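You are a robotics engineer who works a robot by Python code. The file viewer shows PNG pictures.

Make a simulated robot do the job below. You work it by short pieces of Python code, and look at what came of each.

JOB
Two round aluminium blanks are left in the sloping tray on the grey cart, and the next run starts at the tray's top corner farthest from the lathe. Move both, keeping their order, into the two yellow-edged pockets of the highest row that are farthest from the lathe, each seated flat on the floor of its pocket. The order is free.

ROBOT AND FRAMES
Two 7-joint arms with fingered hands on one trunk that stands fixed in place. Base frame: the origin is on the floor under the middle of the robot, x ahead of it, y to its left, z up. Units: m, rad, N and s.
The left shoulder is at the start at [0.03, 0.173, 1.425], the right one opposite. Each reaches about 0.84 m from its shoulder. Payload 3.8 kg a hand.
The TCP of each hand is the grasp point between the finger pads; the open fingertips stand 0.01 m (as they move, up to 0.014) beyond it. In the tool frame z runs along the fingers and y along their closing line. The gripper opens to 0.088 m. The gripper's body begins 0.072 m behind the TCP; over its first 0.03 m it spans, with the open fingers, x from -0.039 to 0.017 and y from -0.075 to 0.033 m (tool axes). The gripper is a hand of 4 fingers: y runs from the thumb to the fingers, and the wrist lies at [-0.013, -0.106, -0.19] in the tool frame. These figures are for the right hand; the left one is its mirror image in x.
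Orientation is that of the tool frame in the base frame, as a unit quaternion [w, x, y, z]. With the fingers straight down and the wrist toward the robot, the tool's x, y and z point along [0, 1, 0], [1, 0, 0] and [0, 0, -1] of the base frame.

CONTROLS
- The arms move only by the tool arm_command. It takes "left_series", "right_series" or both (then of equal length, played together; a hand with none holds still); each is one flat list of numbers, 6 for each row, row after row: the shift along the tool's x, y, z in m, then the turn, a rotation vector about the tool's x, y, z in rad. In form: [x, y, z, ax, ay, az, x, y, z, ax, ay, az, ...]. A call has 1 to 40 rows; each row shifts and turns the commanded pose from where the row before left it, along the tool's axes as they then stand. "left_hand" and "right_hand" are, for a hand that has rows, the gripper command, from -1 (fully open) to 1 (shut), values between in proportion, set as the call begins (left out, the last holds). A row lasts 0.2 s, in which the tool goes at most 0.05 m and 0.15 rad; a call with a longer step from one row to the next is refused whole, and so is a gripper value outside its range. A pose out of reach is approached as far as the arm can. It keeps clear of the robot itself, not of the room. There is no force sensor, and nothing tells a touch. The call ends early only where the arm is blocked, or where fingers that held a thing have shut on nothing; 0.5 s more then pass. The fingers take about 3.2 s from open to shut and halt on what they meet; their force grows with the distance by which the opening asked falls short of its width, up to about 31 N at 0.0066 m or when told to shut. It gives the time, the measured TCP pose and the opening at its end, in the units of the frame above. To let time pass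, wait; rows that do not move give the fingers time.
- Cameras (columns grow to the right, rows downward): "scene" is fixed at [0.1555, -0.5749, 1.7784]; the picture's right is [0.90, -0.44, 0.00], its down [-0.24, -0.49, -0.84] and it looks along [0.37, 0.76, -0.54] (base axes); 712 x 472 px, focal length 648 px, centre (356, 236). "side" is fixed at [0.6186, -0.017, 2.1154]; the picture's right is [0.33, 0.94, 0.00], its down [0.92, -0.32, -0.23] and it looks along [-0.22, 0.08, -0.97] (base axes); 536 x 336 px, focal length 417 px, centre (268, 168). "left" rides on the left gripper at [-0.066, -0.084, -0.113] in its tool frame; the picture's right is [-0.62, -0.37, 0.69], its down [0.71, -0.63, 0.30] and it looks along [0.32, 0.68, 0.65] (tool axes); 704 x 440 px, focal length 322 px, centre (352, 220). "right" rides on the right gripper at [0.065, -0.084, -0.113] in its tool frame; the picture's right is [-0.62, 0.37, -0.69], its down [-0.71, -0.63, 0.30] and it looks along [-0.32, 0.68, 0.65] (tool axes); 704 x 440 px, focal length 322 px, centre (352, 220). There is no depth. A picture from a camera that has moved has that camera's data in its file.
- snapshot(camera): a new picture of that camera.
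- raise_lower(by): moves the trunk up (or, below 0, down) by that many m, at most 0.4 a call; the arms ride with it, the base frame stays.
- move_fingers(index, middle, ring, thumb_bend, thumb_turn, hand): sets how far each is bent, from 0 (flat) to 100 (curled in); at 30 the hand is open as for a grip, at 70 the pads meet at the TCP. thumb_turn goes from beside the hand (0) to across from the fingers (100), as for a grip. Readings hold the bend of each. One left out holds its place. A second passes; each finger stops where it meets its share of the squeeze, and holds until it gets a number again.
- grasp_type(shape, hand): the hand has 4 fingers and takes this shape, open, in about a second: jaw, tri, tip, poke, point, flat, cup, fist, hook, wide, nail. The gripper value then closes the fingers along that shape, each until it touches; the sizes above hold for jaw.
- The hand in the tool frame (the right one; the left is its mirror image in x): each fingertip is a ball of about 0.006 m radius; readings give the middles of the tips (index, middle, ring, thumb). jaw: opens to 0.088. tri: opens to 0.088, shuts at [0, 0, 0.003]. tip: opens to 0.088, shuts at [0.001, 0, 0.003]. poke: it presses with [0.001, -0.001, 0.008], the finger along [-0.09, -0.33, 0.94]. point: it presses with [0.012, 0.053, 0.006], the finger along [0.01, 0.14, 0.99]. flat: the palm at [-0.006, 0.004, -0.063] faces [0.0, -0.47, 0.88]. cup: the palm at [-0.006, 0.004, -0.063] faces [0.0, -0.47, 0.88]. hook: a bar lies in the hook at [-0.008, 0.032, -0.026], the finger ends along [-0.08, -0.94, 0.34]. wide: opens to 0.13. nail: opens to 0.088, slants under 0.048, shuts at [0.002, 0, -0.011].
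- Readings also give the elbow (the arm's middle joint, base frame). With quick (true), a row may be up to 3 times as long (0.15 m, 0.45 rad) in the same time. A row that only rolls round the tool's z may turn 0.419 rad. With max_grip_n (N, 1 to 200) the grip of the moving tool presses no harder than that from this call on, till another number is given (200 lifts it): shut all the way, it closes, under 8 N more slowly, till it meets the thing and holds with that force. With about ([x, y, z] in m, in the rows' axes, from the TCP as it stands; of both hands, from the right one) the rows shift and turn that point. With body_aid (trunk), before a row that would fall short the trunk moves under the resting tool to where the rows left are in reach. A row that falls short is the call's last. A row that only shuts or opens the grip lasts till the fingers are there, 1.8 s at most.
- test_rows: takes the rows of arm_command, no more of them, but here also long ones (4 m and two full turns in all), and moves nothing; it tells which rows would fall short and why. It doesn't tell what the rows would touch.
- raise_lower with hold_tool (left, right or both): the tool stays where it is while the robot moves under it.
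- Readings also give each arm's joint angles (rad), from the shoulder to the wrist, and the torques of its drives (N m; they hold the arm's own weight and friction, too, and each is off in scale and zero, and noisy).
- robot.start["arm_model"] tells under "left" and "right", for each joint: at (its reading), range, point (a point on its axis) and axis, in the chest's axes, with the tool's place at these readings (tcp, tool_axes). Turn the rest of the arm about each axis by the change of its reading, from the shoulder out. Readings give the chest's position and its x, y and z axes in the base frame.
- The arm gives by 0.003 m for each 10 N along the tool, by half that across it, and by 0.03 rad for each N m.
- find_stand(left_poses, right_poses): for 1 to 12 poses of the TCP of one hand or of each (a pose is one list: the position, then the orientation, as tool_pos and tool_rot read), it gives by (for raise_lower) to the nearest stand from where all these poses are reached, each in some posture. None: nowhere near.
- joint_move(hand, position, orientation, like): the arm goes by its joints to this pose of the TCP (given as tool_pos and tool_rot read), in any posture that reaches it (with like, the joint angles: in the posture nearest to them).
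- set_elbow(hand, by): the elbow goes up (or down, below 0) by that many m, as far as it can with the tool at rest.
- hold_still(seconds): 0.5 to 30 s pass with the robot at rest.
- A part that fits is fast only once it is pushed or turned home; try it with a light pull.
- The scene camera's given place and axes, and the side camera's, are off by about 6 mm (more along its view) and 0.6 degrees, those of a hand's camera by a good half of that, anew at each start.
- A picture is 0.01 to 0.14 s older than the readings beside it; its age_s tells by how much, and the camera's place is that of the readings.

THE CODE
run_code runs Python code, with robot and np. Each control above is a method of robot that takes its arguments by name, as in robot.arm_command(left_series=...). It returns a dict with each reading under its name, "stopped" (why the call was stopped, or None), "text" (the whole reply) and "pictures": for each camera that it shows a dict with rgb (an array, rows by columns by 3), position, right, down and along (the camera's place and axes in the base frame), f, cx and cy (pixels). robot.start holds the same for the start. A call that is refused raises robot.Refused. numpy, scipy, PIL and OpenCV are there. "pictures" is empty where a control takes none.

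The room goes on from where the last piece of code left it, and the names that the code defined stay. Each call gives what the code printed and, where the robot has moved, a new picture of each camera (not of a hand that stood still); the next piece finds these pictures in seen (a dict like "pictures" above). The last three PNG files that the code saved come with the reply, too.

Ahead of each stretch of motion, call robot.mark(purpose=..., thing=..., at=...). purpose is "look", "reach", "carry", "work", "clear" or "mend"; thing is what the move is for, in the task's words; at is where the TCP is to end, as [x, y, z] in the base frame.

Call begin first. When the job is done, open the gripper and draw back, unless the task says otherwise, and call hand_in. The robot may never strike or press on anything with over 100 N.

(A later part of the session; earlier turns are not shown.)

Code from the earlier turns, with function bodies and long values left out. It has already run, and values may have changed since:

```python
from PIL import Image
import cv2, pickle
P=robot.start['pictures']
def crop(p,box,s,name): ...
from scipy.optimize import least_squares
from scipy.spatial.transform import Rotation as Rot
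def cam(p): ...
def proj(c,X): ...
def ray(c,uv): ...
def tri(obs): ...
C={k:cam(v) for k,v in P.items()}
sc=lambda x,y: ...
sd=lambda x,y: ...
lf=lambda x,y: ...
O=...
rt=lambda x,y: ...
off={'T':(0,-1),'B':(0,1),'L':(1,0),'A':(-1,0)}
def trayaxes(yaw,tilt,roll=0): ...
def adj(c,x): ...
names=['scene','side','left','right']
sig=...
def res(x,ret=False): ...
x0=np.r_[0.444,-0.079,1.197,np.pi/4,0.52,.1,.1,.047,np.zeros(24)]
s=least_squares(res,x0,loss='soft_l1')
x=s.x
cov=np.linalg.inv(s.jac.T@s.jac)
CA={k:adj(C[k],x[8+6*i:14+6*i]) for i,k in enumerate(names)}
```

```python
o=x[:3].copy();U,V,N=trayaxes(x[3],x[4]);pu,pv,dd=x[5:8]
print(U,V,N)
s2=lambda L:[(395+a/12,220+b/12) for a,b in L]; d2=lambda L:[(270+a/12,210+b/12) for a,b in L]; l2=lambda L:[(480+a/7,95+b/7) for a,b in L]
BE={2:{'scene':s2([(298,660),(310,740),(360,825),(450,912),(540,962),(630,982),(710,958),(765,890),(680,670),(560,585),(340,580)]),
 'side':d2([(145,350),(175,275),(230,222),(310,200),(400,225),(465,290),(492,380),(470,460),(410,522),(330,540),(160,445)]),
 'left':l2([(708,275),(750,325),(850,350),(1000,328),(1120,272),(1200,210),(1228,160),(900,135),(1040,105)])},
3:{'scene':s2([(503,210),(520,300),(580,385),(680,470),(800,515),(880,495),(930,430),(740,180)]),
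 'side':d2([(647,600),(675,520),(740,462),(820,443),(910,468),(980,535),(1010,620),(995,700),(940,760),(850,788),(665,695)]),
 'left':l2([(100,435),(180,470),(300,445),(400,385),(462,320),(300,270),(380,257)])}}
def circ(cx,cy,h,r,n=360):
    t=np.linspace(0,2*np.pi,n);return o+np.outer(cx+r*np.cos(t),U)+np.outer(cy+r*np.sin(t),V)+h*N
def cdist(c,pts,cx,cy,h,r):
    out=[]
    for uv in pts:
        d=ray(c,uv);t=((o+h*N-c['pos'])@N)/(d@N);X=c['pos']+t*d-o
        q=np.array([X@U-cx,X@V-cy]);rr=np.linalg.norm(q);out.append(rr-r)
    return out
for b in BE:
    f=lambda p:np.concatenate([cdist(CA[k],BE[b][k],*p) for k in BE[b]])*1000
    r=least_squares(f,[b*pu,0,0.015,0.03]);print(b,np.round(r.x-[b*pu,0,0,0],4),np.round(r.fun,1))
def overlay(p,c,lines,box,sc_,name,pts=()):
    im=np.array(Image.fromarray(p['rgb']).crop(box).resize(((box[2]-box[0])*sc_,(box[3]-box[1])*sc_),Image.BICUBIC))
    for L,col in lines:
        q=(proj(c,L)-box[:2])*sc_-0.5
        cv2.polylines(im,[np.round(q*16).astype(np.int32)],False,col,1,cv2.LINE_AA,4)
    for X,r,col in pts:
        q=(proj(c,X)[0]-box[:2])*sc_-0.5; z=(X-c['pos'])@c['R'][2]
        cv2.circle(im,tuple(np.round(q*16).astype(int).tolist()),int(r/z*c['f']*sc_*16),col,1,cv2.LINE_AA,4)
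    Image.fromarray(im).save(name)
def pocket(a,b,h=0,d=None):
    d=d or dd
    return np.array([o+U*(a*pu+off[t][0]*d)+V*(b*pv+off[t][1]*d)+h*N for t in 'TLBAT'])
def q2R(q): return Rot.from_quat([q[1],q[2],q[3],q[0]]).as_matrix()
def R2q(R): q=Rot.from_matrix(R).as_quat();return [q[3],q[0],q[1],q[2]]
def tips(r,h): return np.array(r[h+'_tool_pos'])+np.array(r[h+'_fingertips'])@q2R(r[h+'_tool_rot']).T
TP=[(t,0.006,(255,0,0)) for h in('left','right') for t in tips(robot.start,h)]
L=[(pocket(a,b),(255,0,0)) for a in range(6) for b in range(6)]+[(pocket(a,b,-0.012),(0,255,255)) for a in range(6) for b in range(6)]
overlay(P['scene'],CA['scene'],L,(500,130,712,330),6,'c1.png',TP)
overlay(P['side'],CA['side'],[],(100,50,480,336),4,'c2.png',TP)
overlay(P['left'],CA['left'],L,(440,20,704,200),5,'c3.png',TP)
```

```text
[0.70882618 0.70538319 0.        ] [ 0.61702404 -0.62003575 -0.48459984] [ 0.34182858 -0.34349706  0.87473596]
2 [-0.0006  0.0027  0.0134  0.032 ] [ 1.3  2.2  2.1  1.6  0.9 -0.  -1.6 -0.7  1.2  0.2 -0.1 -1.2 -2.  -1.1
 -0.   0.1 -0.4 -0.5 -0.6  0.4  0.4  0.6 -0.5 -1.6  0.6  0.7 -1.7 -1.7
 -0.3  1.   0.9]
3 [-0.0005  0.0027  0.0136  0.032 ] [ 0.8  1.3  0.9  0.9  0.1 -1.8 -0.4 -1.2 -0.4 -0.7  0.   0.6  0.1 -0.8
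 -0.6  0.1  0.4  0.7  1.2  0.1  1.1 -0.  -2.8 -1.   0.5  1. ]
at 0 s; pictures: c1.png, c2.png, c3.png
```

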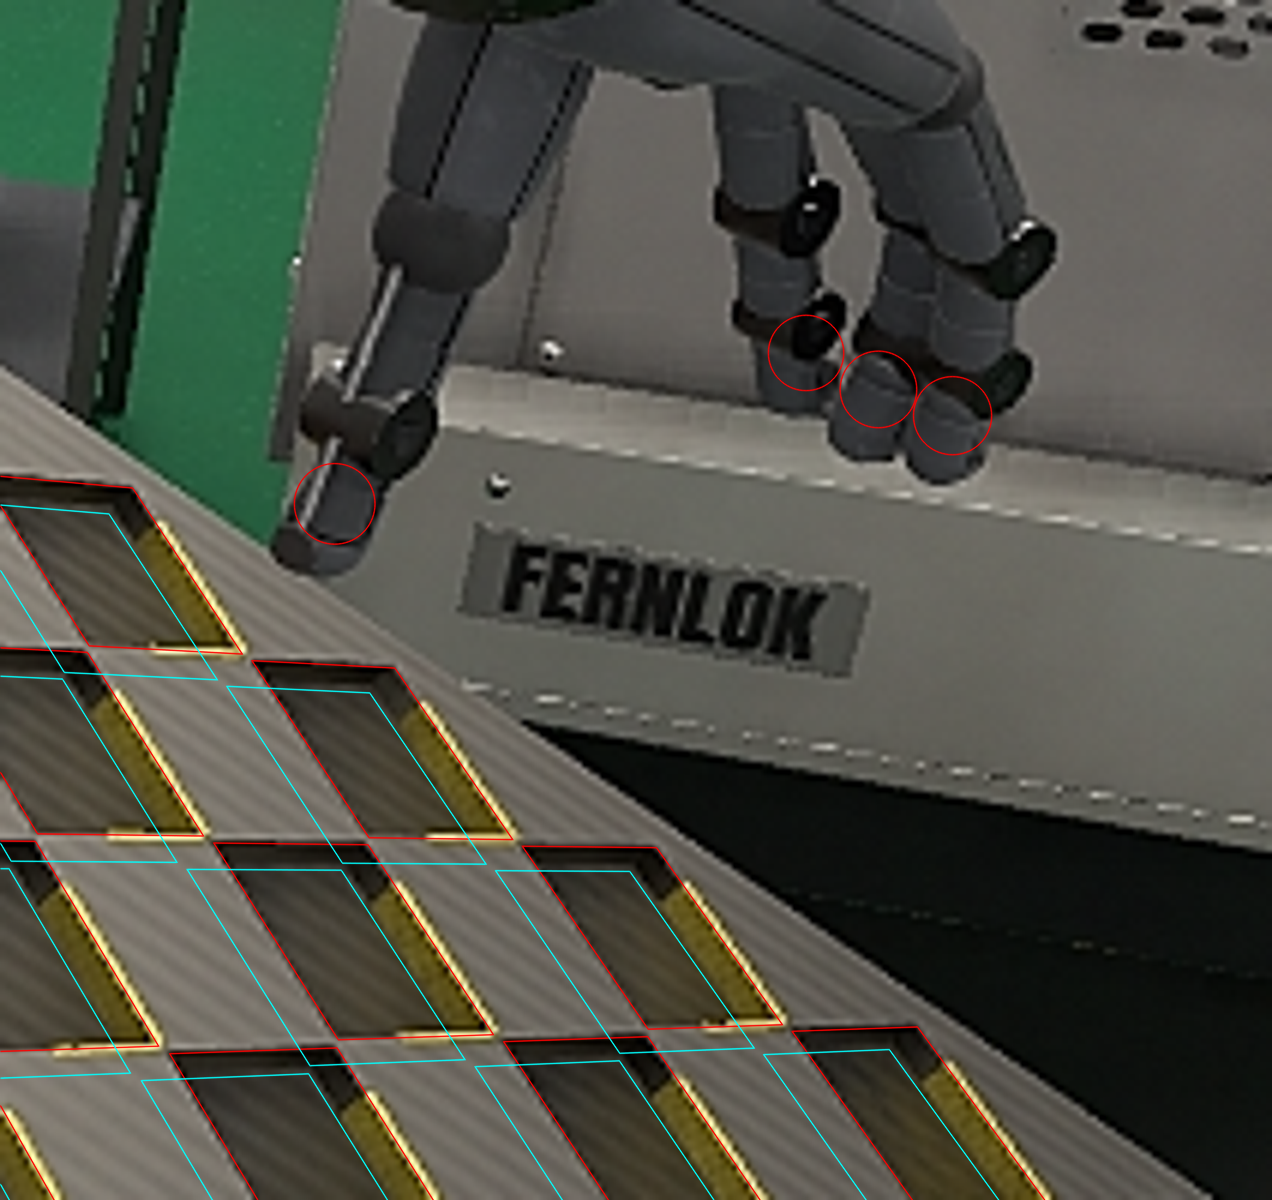

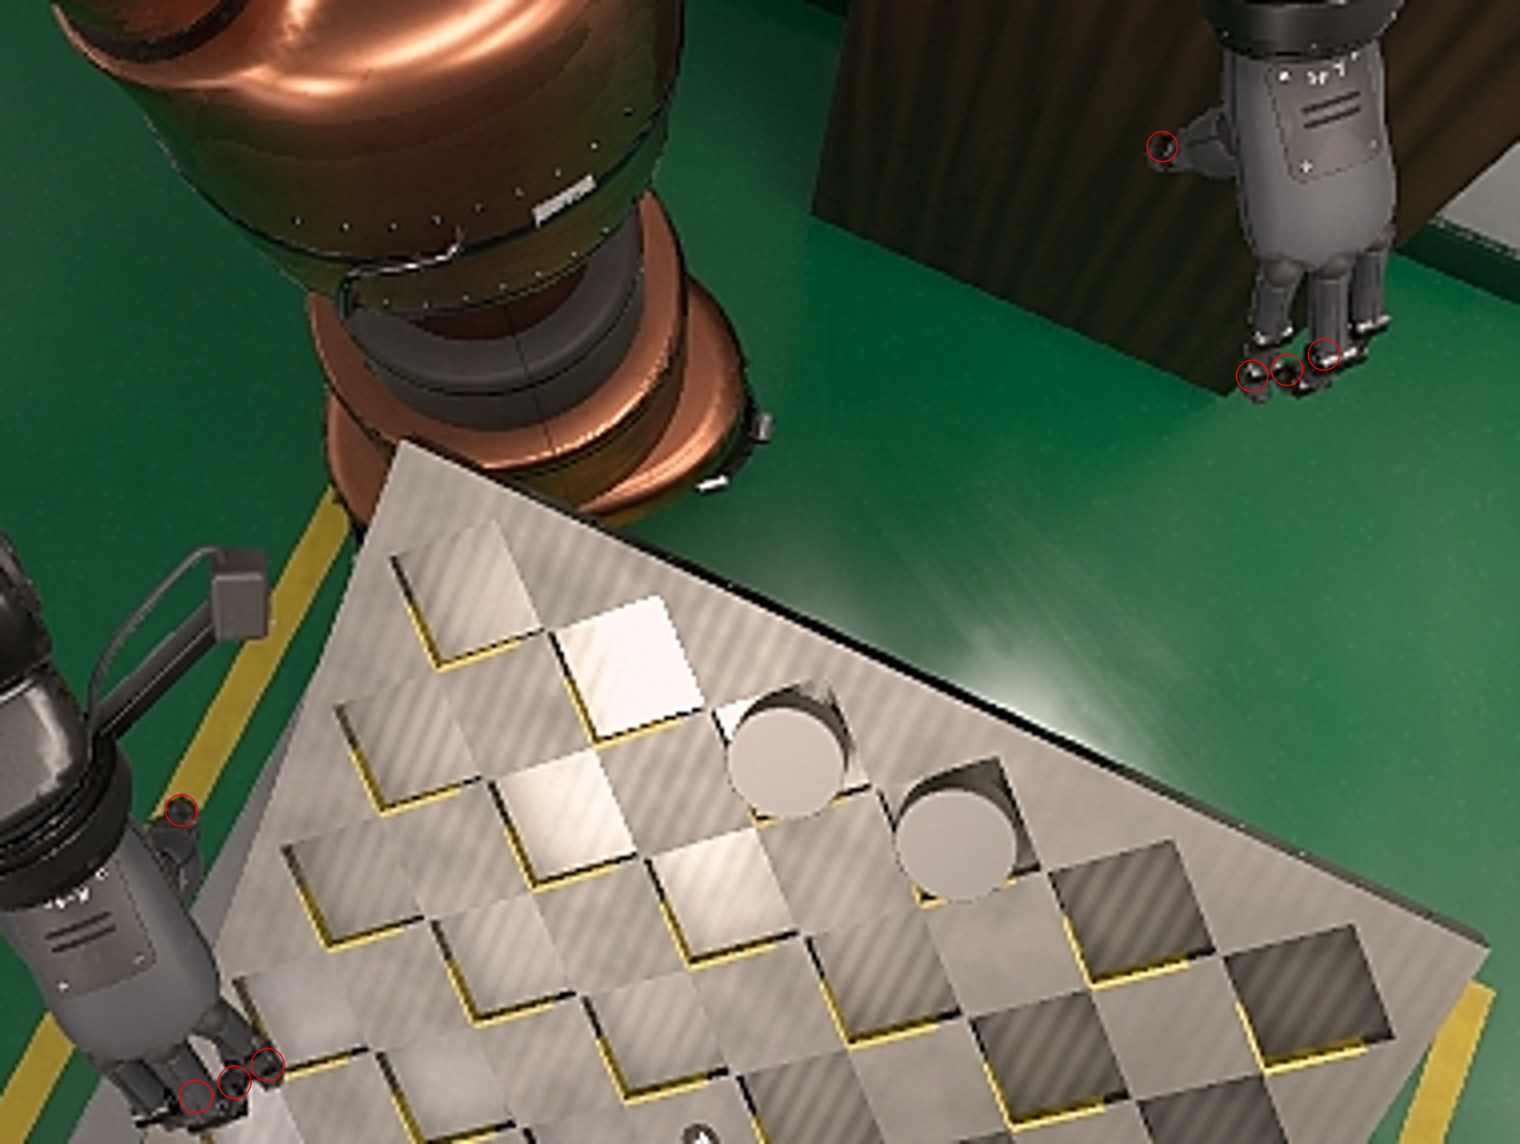

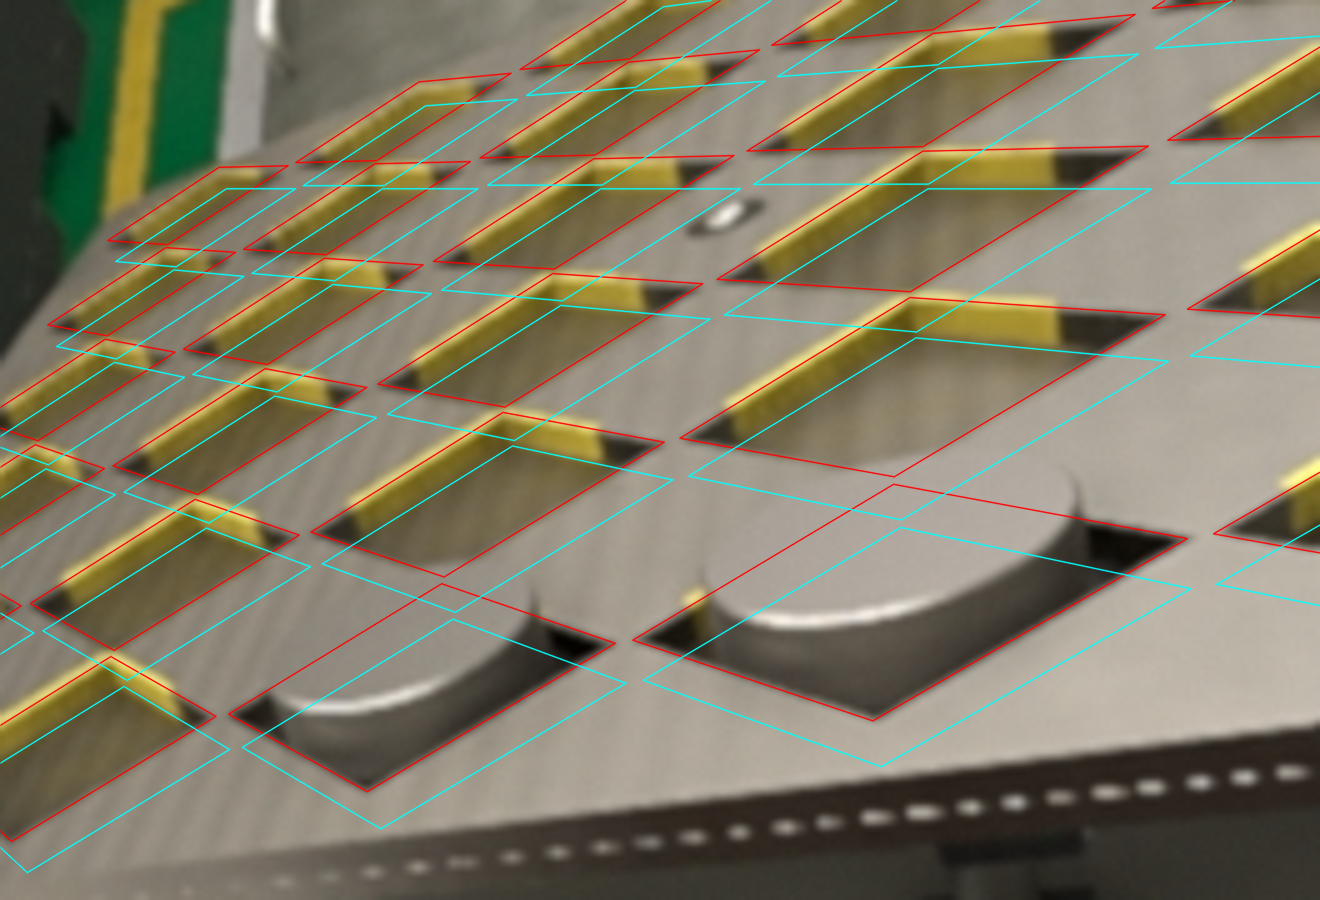

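```python
from scipy.ndimage import map_coordinates, gaussian_filter
def gray(p,s=0.6): return gaussian_filter(p['rgb'].astype(float).mean(2),s)
def find_edge(g,uv,nrm,tan,rng=2.5,sign=1):
    t=np.arange(-rng-1,rng+1.01,0.1)
    prof=0
    for a in(-1,0,1):
        q=uv+np.outer(t,nrm)+a*tan-0.5
        if q.min()<1 or q[:,0].max()>g.shape[1]-2 or q[:,1].max()>g.shape[0]-2: return None
        prof=prof+map_coordinates(g,[q[:,1],q[:,0]],order=1)/3
    gr=(prof[10:]-prof[:-10]);tt=t[5:-5]
    gr=gr*sign if sign else np.abs(gr)
    gr=gaussian_filter(gr,3)
    i=np.argmax(gr)
    if abs(tt[i])>rng-0.05: return None
    return uv+tt[i]*nrm,gr[i]
def tray_edges(p,c,rng=2.5,thr=7,mask=None):
    g=gray(p);out=[]
    for a in range(6):
        for b in range(6):
            for e0,e1,ts in(('T','L',np.linspace(.12,.88,7)),('T','A',np.linspace(.12,.88,7)),('L','B',[.1,.19]),('A','B',[.1,.19])):
                for t in ts:
                    l=np.array(off[e0])*(1-t)+np.array(off[e1])*t;dl=np.array(off[e1])-np.array(off[e0])
                    X=o+U*(a*pu+l[0]*dd)+V*(b*pv+l[1]*dd)
                    if (X-c['pos'])@c['R'][2]<0.03: continue
                    # hidden by a blank?
                    hid=False
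                    for (bu,bv,h0,h1) in BL:
                        w=c['pos']-X;w=w/(w@N)
                        for h in np.linspace(max(h0,0),h1,5):
                            Y=X+w*h-o
                            if np.hypot(Y@U-bu,Y@V-bv)<0.037: hid=True
                    if hid: continue
                    uv,uv2,cc=proj(c,[X,X+0.001*(U*dl[0]+V*dl[1]),o+U*a*pu+V*b*pv])
                    tan=(uv2-uv)/np.linalg.norm(uv2-uv);nrm=np.array([-tan[1],tan[0]])
                    if nrm@(uv-cc)<0:nrm=-nrm
                    r=find_edge(g,uv,nrm,tan,rng)
                    if r and r[1]>thr and (mask is None or not mask[int(r[0][1]),int(r[0][0])]): out.append((a,b,l[0],l[1],*r[0],*nrm))
    return np.array(out)
BL=[(2*pu,.002,-.01,.015),(3*pu,.002,-.01,.015)]
views=[dict(k=k,c=C[k],p=P[k],E=tray_edges(P[k],CA[k])) for k in names]
print([len(v['E']) for v in views])
def projd(c,X,k1):
    q=(X-c['pos'])@c['R'].T;q=q[:,:2]/q[:,2:];q=q*(1+k1*(q**2).sum(1,keepdims=True));return q*c['f']+c['c']
def res2(x,ret=False,dist=True):
    o=x[:3];u,v,n=trayaxes(x[3],x[4]);pu,pv,d=x[5:8];r=[];out=[]
    for w in views:
        i=names.index(w['k']);c=adj(w['c'],x[8+6*i:14+6*i]);E=w['E']
        X=o+np.outer(E[:,0]*pu+E[:,2]*d,u)+np.outer(E[:,1]*pv+E[:,3]*d,v)
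        rr=((projd(c,X,x[32+i] if dist else 0)-E[:,4:6])*E[:,6:8]).sum(1)+x[36+i];out.append(rr);r.append(rr/0.3)
    for i,k in enumerate(names): r.append(x[8+6*i:14+6*i]/sig[k])
    r.append(x[32:36]/0.1);r.append(x[36:40]/0.2)
    return out if ret else np.concatenate(r)
for dist in(False,True):
    s=least_squares(res2,np.r_[x,np.zeros(8)],loss='soft_l1',f_scale=1.5,kwargs=dict(dist=dist),x_scale='jac');y=s.x
    print(np.round(y[:8],4),np.degrees(y[3:5]));print(np.round(y[8:32].reshape(4,6),4),np.round(y[32:],4));print([round(float(np.median(np.abs(r))*1.48),3) for r in res2(y,True,dist)])
overlay(P['right'],CA['right'],[],(230,150,480,420),5,'c1.png',TP[4:])
overlay(P['left'],CA['left'],[],(220,150,470,420),5,'c2.png',TP[:4])
```

```text
[503, 169, 412, 419]
[ 0.4361 -0.0787  1.2031  0.7845  0.5123  0.0993  0.0993  0.0483] [44.94883915 29.35033868]
[[ 0.0007 -0.001   0.0118  0.0008  0.0138 -0.0027]
 [-0.0013 -0.0003 -0.0043 -0.0038  0.0015 -0.0088]
 [ 0.0001  0.0013 -0.0006  0.0008 -0.004  -0.0007]
 [ 0.0009  0.0004  0.0022  0.001  -0.0038  0.0041]] [-0.     -0.      0.     -0.     -0.0599  0.0127 -0.1918 -0.2867]
[0.116, 0.098, 0.22, 0.129]
[ 0.4361 -0.0786  1.203   0.7845  0.5124  0.0993  0.0993  0.0483] [44.95047177 29.35707484]
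[[ 0.0008 -0.001   0.0119  0.0008  0.014  -0.0028]
 [-0.0016 -0.0007 -0.0045 -0.0034  0.0011 -0.0088]
 [ 0.      0.0013 -0.0005  0.0008 -0.0041 -0.0007]
 [ 0.0008  0.0004  0.0024  0.0011 -0.0037  0.0041]] [-5.000e-04  2.200e-03  1.000e-04 -3.000e-04 -5.930e-02  1.380e-02
 -1.912e-01 -2.862e-01]
[0.114, 0.093, 0.221, 0.128]
at 0 s; pictures: c1.png, c2.png
```

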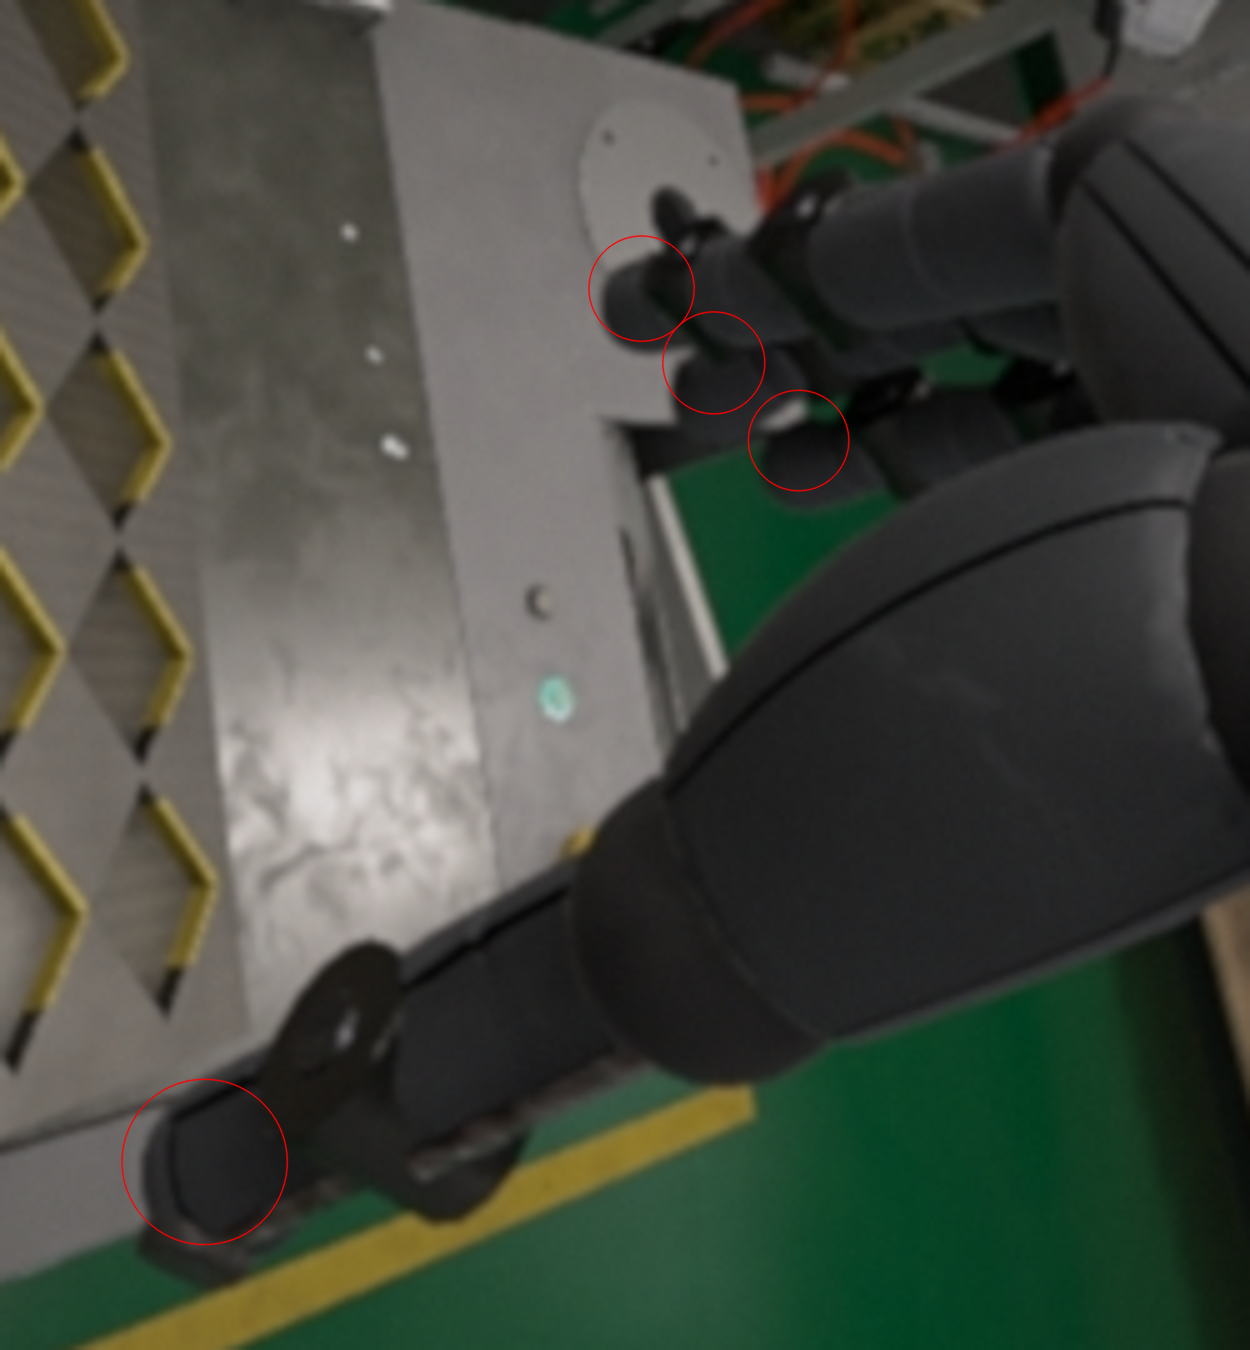

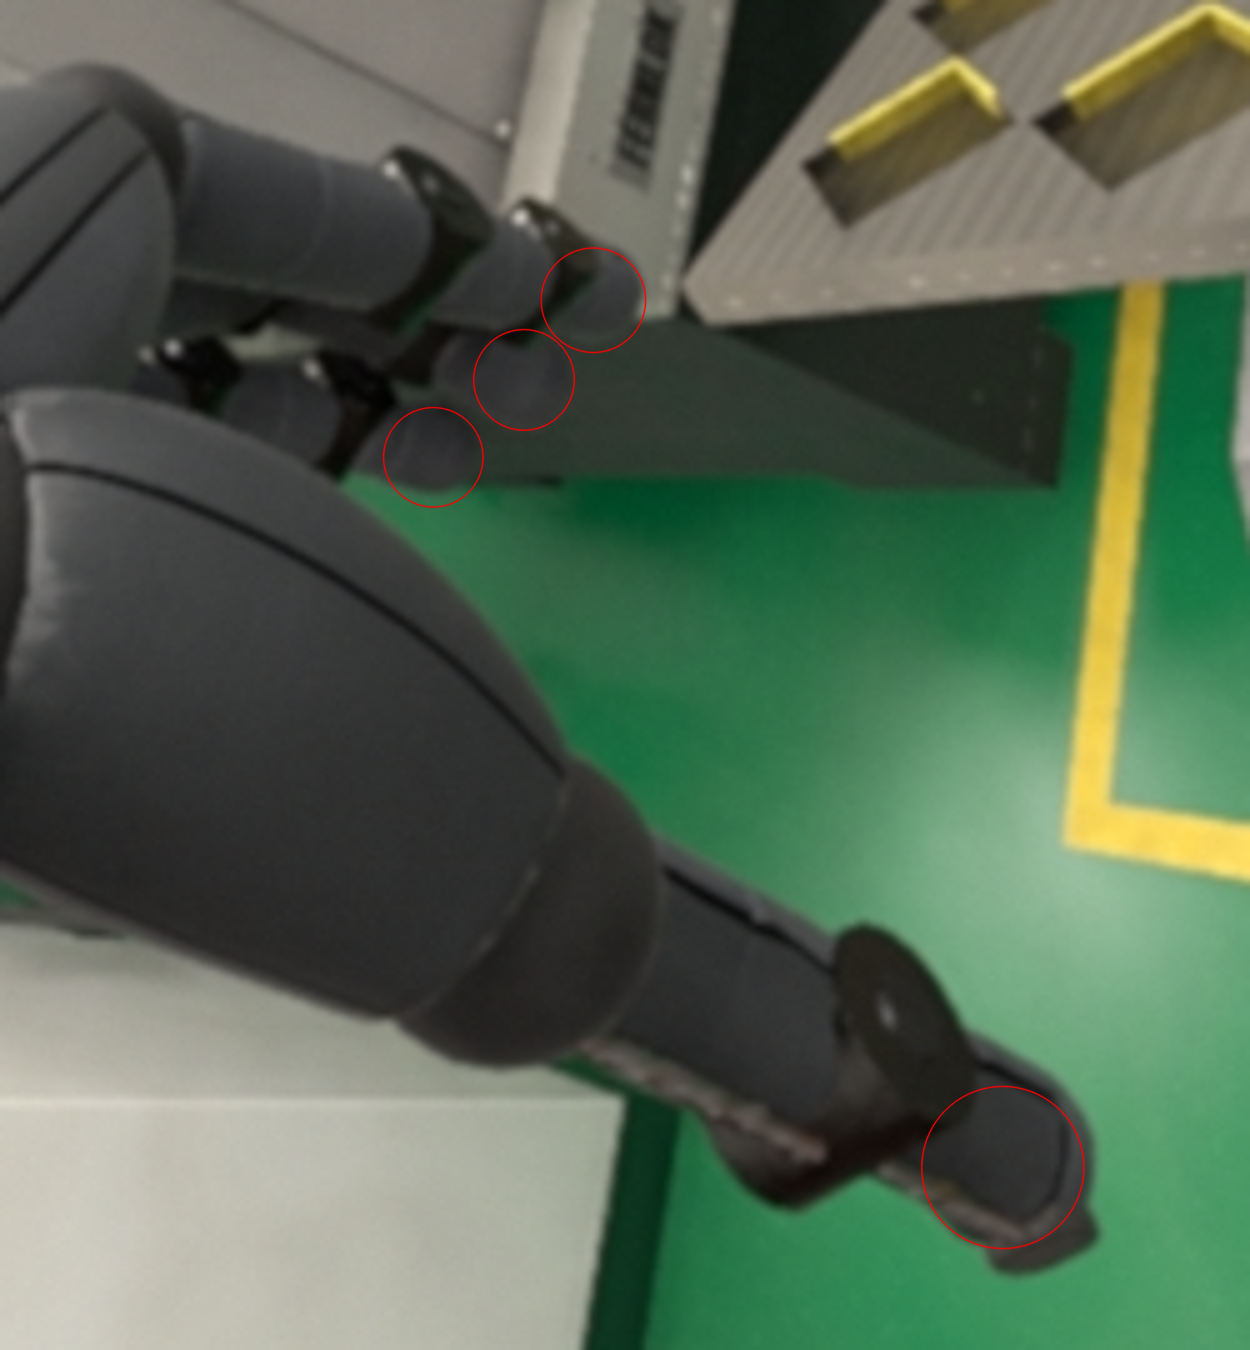

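```python
def setmodel(y):
    global o,U,V,N,pu,pv,dd,EC,CA
    o=y[:3].copy();U,V,N=trayaxes(y[3],y[4]);pu,pv,dd=y[5:8]
    EC={k:y[8+6*i:14+6*i].copy() for i,k in enumerate(names)};CA={k:adj(C[k],EC[k]) for k in names}
setmodel(y)
for b in BE:
    f=lambda p:np.concatenate([cdist(CA[k],BE[b][k],*p) for k in BE[b]])*1000
    r=least_squares(f,[b*pu,0,0.015,0.03]);print(b,np.round(r.x-[b*pu,0,0,0],4),np.round(r.fun,1))
def T(u,v,h): return o+U*u+V*v+N*h
def toT(X): X=np.array(X)-o; return np.array([X@U,X@V,X@N]).T
def toolR(ang):
    yy=U*np.cos(ang)+V*np.sin(ang);z=-N;return np.array([np.cross(yy,z),yy,z]).T
def rows_from(p0,R0,poses):
    out=[]
    for p,R in poses:
        out+=list(R0.T@(p-p0))+list(Rot.from_matrix(R0.T@R).as_rotvec());p0,R0=p,R
    return [float(a) for a in out]
p0=np.array(robot.start['right_tool_pos']);R0=q2R(robot.start['right_tool_rot'])
print(robot.start['right_tool_rot'])
for ang in(0,np.pi/4,-np.pi/4):
    R=toolR(ang)
    ps=[(T(a*pu,0,h),R) for a,h in[(2,.06),(2,.01),(2,.04),(0,.04),(0,.01),(0,.05),(3,.05),(3,.01),(3,.04),(1,.04),(1,.01),(1,.15)]]
    print(np.degrees(ang),np.degrees(Rot.from_matrix(R0.T@R).magnitude()),robot.test_rows(right_series=rows_from(p0,R0,ps))['text'])
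```

```text
2 [-0.0002  0.0027  0.0136  0.0322] [ 0.6  1.5  1.6  1.4  0.9  0.3 -1.  -0.   1.6  0.2 -0.7 -1.4 -1.9 -0.7
  0.6  0.7 -0.  -0.5 -0.8  0.  -0.2  0.1 -0.8 -1.7  0.8  1.1 -1.5 -1.7
 -0.4  1.   0.9]
3 [-0.0002  0.0028  0.0139  0.0323] [ 0.1  0.7  0.4  0.8  0.4 -1.3  0.2 -1.5 -0.9 -0.8  0.3  1.1  0.7 -0.3
 -0.3  0.1  0.3  0.2  0.5 -0.5  1.   0.3 -2.5 -0.8  0.7  1.2]
[0.0, 0.707, 0.707, 0.0]
0.0 53.268464506930876 right hand would fall short: row 7, 8, 9 (row 7: the arm is stretched; short by 0.025 m and 0.0 rad; another posture of the arm reaches the last pose; with body_aid the robot looks for a place from which the rows are in reach)
right fingertips at the last pose, as now bent (base frame): [[0.588, -0.023, 1.334], [0.597, -0.03, 1.326], [0.607, -0.04, 1.322], [0.522, -0.096, 1.333]]
45.0 29.357115698794857 right hand would fall short: row 7, 9 (row 7: the arm is stretched; short by 0.007 m and 0.0 rad; another posture of the arm reaches the last pose; with body_aid the robot looks for a place from which the rows are in reach)
right fingertips at the last pose, as now bent (base frame): [[0.603, -0.053, 1.316], [0.602, -0.065, 1.31], [0.602, -0.08, 1.308], [0.51, -0.064, 1.35]]
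-45.0 93.63501343601193 right hand would fall short: row 1, 2, 3, 7, 8, 9, 10 (row 1: the arm is stretched; short by 0.016 m and 0.087 rad; another posture of the arm reaches the last pose; with body_aid the robot looks for a place from which the rows are in reach)
right fingertips at the last pose, as now bent (base frame): [[0.555, -0.015, 1.35], [0.568, -0.013, 1.345], [0.582, -0.013, 1.343], [0.554, -0.108, 1.315]]
at 0 s; pictures: scene, side
```

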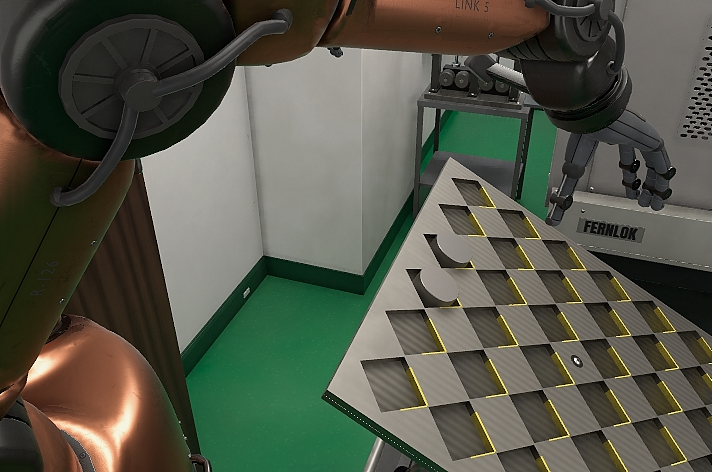

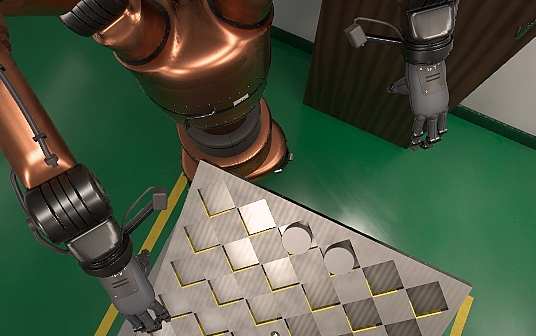

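```python
p0=np.array(robot.start['left_tool_pos']);R0=q2R(robot.start['left_tool_rot'])
for ang in np.radians([30,45,60,75]):
    R=toolR(ang)
    ps=[(T(a*pu,0,h),R) for a,h in[(2,.06),(2,.01),(2,.04),(1,.04),(0,.04),(0,.01),(0,.05),(3,.05),(3,.01),(3,.04),(1,.04),(1,.01),(1,.1)]]
    print(np.degrees(ang),np.degrees(Rot.from_matrix(R0.T@R).magnitude()),robot.test_rows(left_series=rows_from(p0,R0,ps))['text'])
    print([round(float(np.linalg.norm(p+R@[.013,-.106,-.19]-[.03,.174,1.425])),3) for p,_ in ps])
```

```text
29.999999999999996 32.870008080508796 every row is in reach
left fingertips at the last pose, as now bent (base frame): [[0.587, -0.032, 1.274], [0.585, -0.019, 1.279], [0.583, -0.008, 1.288], [0.495, -0.058, 1.302]]
[0.577, 0.555, 0.568, 0.537, 0.523, 0.509, 0.528, 0.618, 0.601, 0.614, 0.537, 0.523, 0.569]
45.0 29.357115698794857 every row is in reach
left fingertips at the last pose, as now bent (base frame): [[0.586, -0.044, 1.27], [0.588, -0.031, 1.273], [0.59, -0.019, 1.281], [0.494, -0.046, 1.307]]
[0.57, 0.547, 0.56, 0.525, 0.507, 0.492, 0.513, 0.614, 0.597, 0.61, 0.525, 0.511, 0.558]
59.99999999999999 32.91418658288287 every row is in reach
left fingertips at the last pose, as now bent (base frame): [[0.583, -0.056, 1.267], [0.587, -0.043, 1.269], [0.593, -0.031, 1.275], [0.497, -0.034, 1.311]]
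[0.57, 0.547, 0.561, 0.521, 0.498, 0.483, 0.503, 0.618, 0.602, 0.614, 0.521, 0.506, 0.554]
75.0 41.771762500221804 left hand would fall short: row 8 (row 8: the arm is stretched; short by 0.006 m and 0.0 rad; another posture of the arm reaches the last pose; with body_aid the robot looks for a place from which the rows are in reach)
left fingertips at the last pose, as now bent (base frame): [[0.576, -0.067, 1.265], [0.584, -0.056, 1.265], [0.592, -0.045, 1.27], [0.502, -0.023, 1.313]]
[0.578, 0.555, 0.568, 0.524, 0.496, 0.481, 0.502, 0.63, 0.613, 0.625, 0.524, 0.51, 0.557]
at 0 s; pictures: scene, side
```

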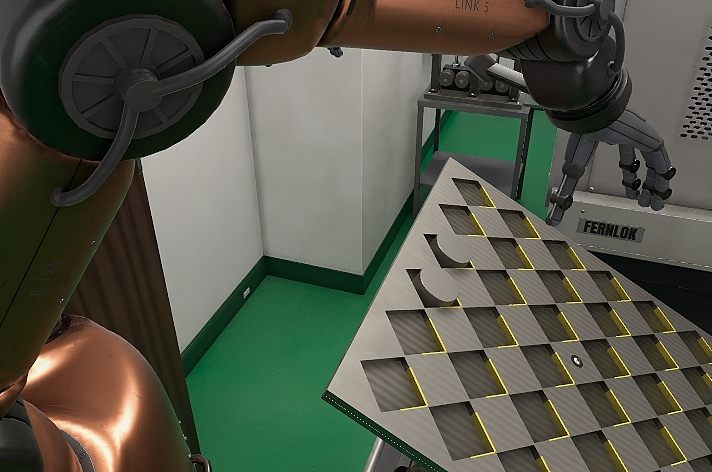

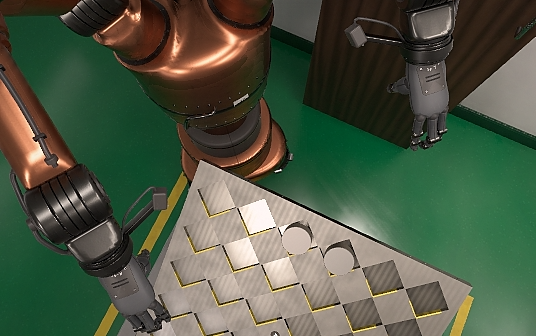

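```python
from scipy.spatial.transform import Slerp
RG=toolR(np.pi/4)
cmd=[np.array(robot.start['left_tool_pos']),q2R(robot.start['left_tool_rot'])]
def show(r):
    p=np.array(r['left_tool_pos']);R=q2R(r['left_tool_rot'])
    print('t',r['t'],'stopped',r['stopped'],'tcp',p,'tray',np.round(toT(p),4),'err(tool) mm',np.round(cmd[1].T@(p-cmd[0])*1000,1),'rot',np.round(Rot.from_matrix(cmd[1].T@R).as_rotvec(),4))
    print(' open',r['left_opening'],r['left_bend'],r['left_fingertips']);print(' tips tray',np.round(toT(tips(r,'left')),4).tolist())
    print(' q',r['left_joint angles'],'tq',r['left_joint torques'],'elbow',r['left_elbow'],'chest',r['chest position'])
def go(poses,**kw):
    r=robot.arm_command(left_series=rows_from(cmd[0],cmd[1],poses),**kw)
    cmd[0],cmd[1]=poses[-1][0].copy(),poses[-1][1].copy();show(r);return r
def line(p1,R1,n,p0=None,R0=None,ease=True):
    p0=cmd[0] if p0 is None else p0;R0=cmd[1] if R0 is None else R0
    w=np.ones(n)
    if ease and n>=4: w[0]=w[-1]=.4;w[1]=w[-2]=.85
    s=np.minimum(np.cumsum(w)/w.sum(),1);sl=Slerp([0,1],Rot.from_matrix([R0,R1]))
    return [(p0+(p1-p0)*t,sl(t).as_matrix()) for t in s]
pre=T(2*pu,0.003,0.05)
robot.mark(purpose='reach',thing='round aluminium blank nearer the top corner',at=[float(a) for a in T(2*pu,0.003,0.011)])
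r=robot.grasp_type(shape='tri',hand='left');show(r)
r=go(line(pre,RG,10))
print(r['pictures'].keys())
```

```text
t 0.9 stopped None tcp [0.4691 0.2586 1.502 ] tray [ 0.2616 -0.3343  0.155 ] err(tool) mm [0.  0.4 0.4] rot [ 0.      0.     -0.0014]
 open 0.0862 [31.0, 30.0, 92.0, 30.0, 97.0] [[-0.0076, 0.0483, 0.002], [0.0071, 0.0506, 0.0027], [0.0208, -0.0067, -0.0421], [0.0002, -0.0501, 0.0013]]
 tips tray [[0.2904, -0.2989, 0.1726], [0.3024, -0.3062, 0.1677], [0.2715, -0.3719, 0.1821], [0.2262, -0.3646, 0.1365]]
 q [0.017, 0.002, 0.017, 1.817, -0.442, 0.696, 0.133] tq [-2.12, -5.8, 3.32, -5.8, 0.01, -0.43, 0.0] elbow [0.065, 0.286, 1.7287] chest [0.0002, 0.0008, 1.4247]
t 3.4 stopped None tcp [0.5951 0.0412 1.2441] tray [0.1972 0.0038 0.0493] err(tool) mm [-1.6 -0.5  0.7] rot [-0.0016 -0.0022 -0.0008]
 open 0.0862 [31.0, 30.0, 95.0, 30.0, 97.0] [[-0.0076, 0.0483, 0.002], [0.0071, 0.0506, 0.0027], [0.0211, -0.0055, -0.0459], [0.0002, -0.0501, 0.0013]]
 tips tray [[0.226, 0.0433, 0.0474], [0.238, 0.0346, 0.0466], [0.2082, -0.0151, 0.0951], [0.1618, -0.0317, 0.0479]]
 q [-0.346, 1.119, -0.007, 1.096, -0.871, 1.045, 0.675] tq [-4.53, -13.67, 1.78, -4.79, -0.35, 0.0, 0.04] elbow [0.3177, 0.1161, 1.5629] chest [0.0003, 0.0007, 1.4248]
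dict_keys([])
at 3 s; pictures: scene, left, side
```

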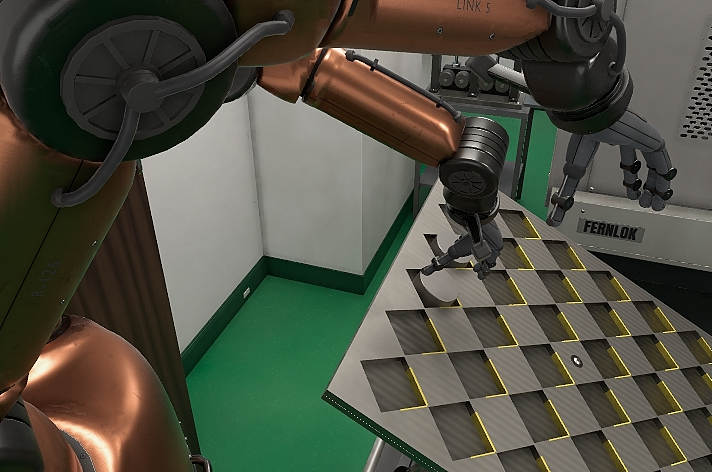

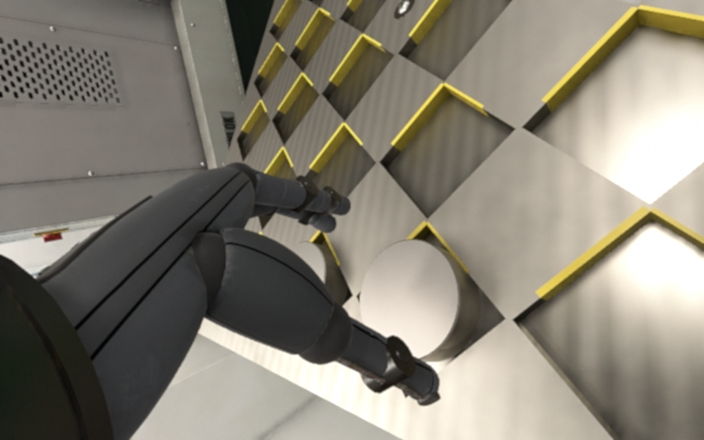

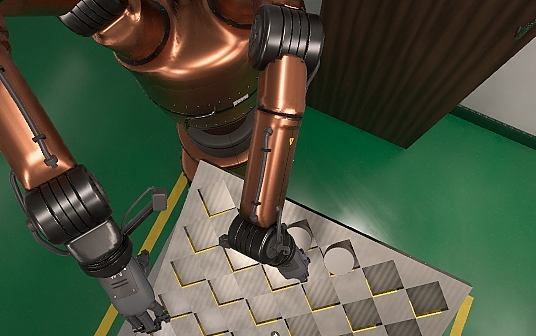

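```python
S1=dict(seen);r1=r
c1=cam(S1['left']);ca=adj(c1,EC['left'])
Rm=q2R(r['left_tool_rot']);print(Rm.T@(c1['pos']-r['left_tool_pos']),np.round(c1['R']@Rm,4))
Rm=q2R(robot.start['left_tool_rot']);print(Rm.T@(C['left']['pos']-robot.start['left_tool_pos']),np.round(C['left']['R']@Rm,4))
def Ls(c,extra=()):
    L=[]
    for a in range(6):
        for b in range(4):
            if ((pocket(a,b)-c['pos'])@c['R'][2]).min()>0.02: L+=[(pocket(a,b),(255,0,0)),(pocket(a,b,-0.010),(0,255,255))]
    return L+list(extra)
overlay(S1['left'],ca,Ls(ca,[(circ(2*pu,.0027,.0137,.032),(0,255,0)),(circ(2*pu,.0027,-.01,.032),(0,0,255))]),(260,0,704,440),3,'c1.png',[(t,.006,(255,0,0)) for t in tips(r,'left')])
overlay(S1['scene'],CA['scene'],[],(390,200,530,330),8,'c2.png',[(t,.006,(255,0,0)) for t in tips(r,'left')])
```

```text
[-0.06503191 -0.08336809 -0.11246965] [[-0.6184 -0.3687  0.694 ]
 [ 0.7155 -0.6295  0.3031]
 [ 0.3252  0.684   0.653 ]]
[-0.0655 -0.0823 -0.1124] [[-0.6198 -0.3684  0.6929]
 [ 0.7145 -0.63    0.3041]
 [ 0.3245  0.6836  0.6537]]
at 3 s; pictures: c1.png, c2.png
```

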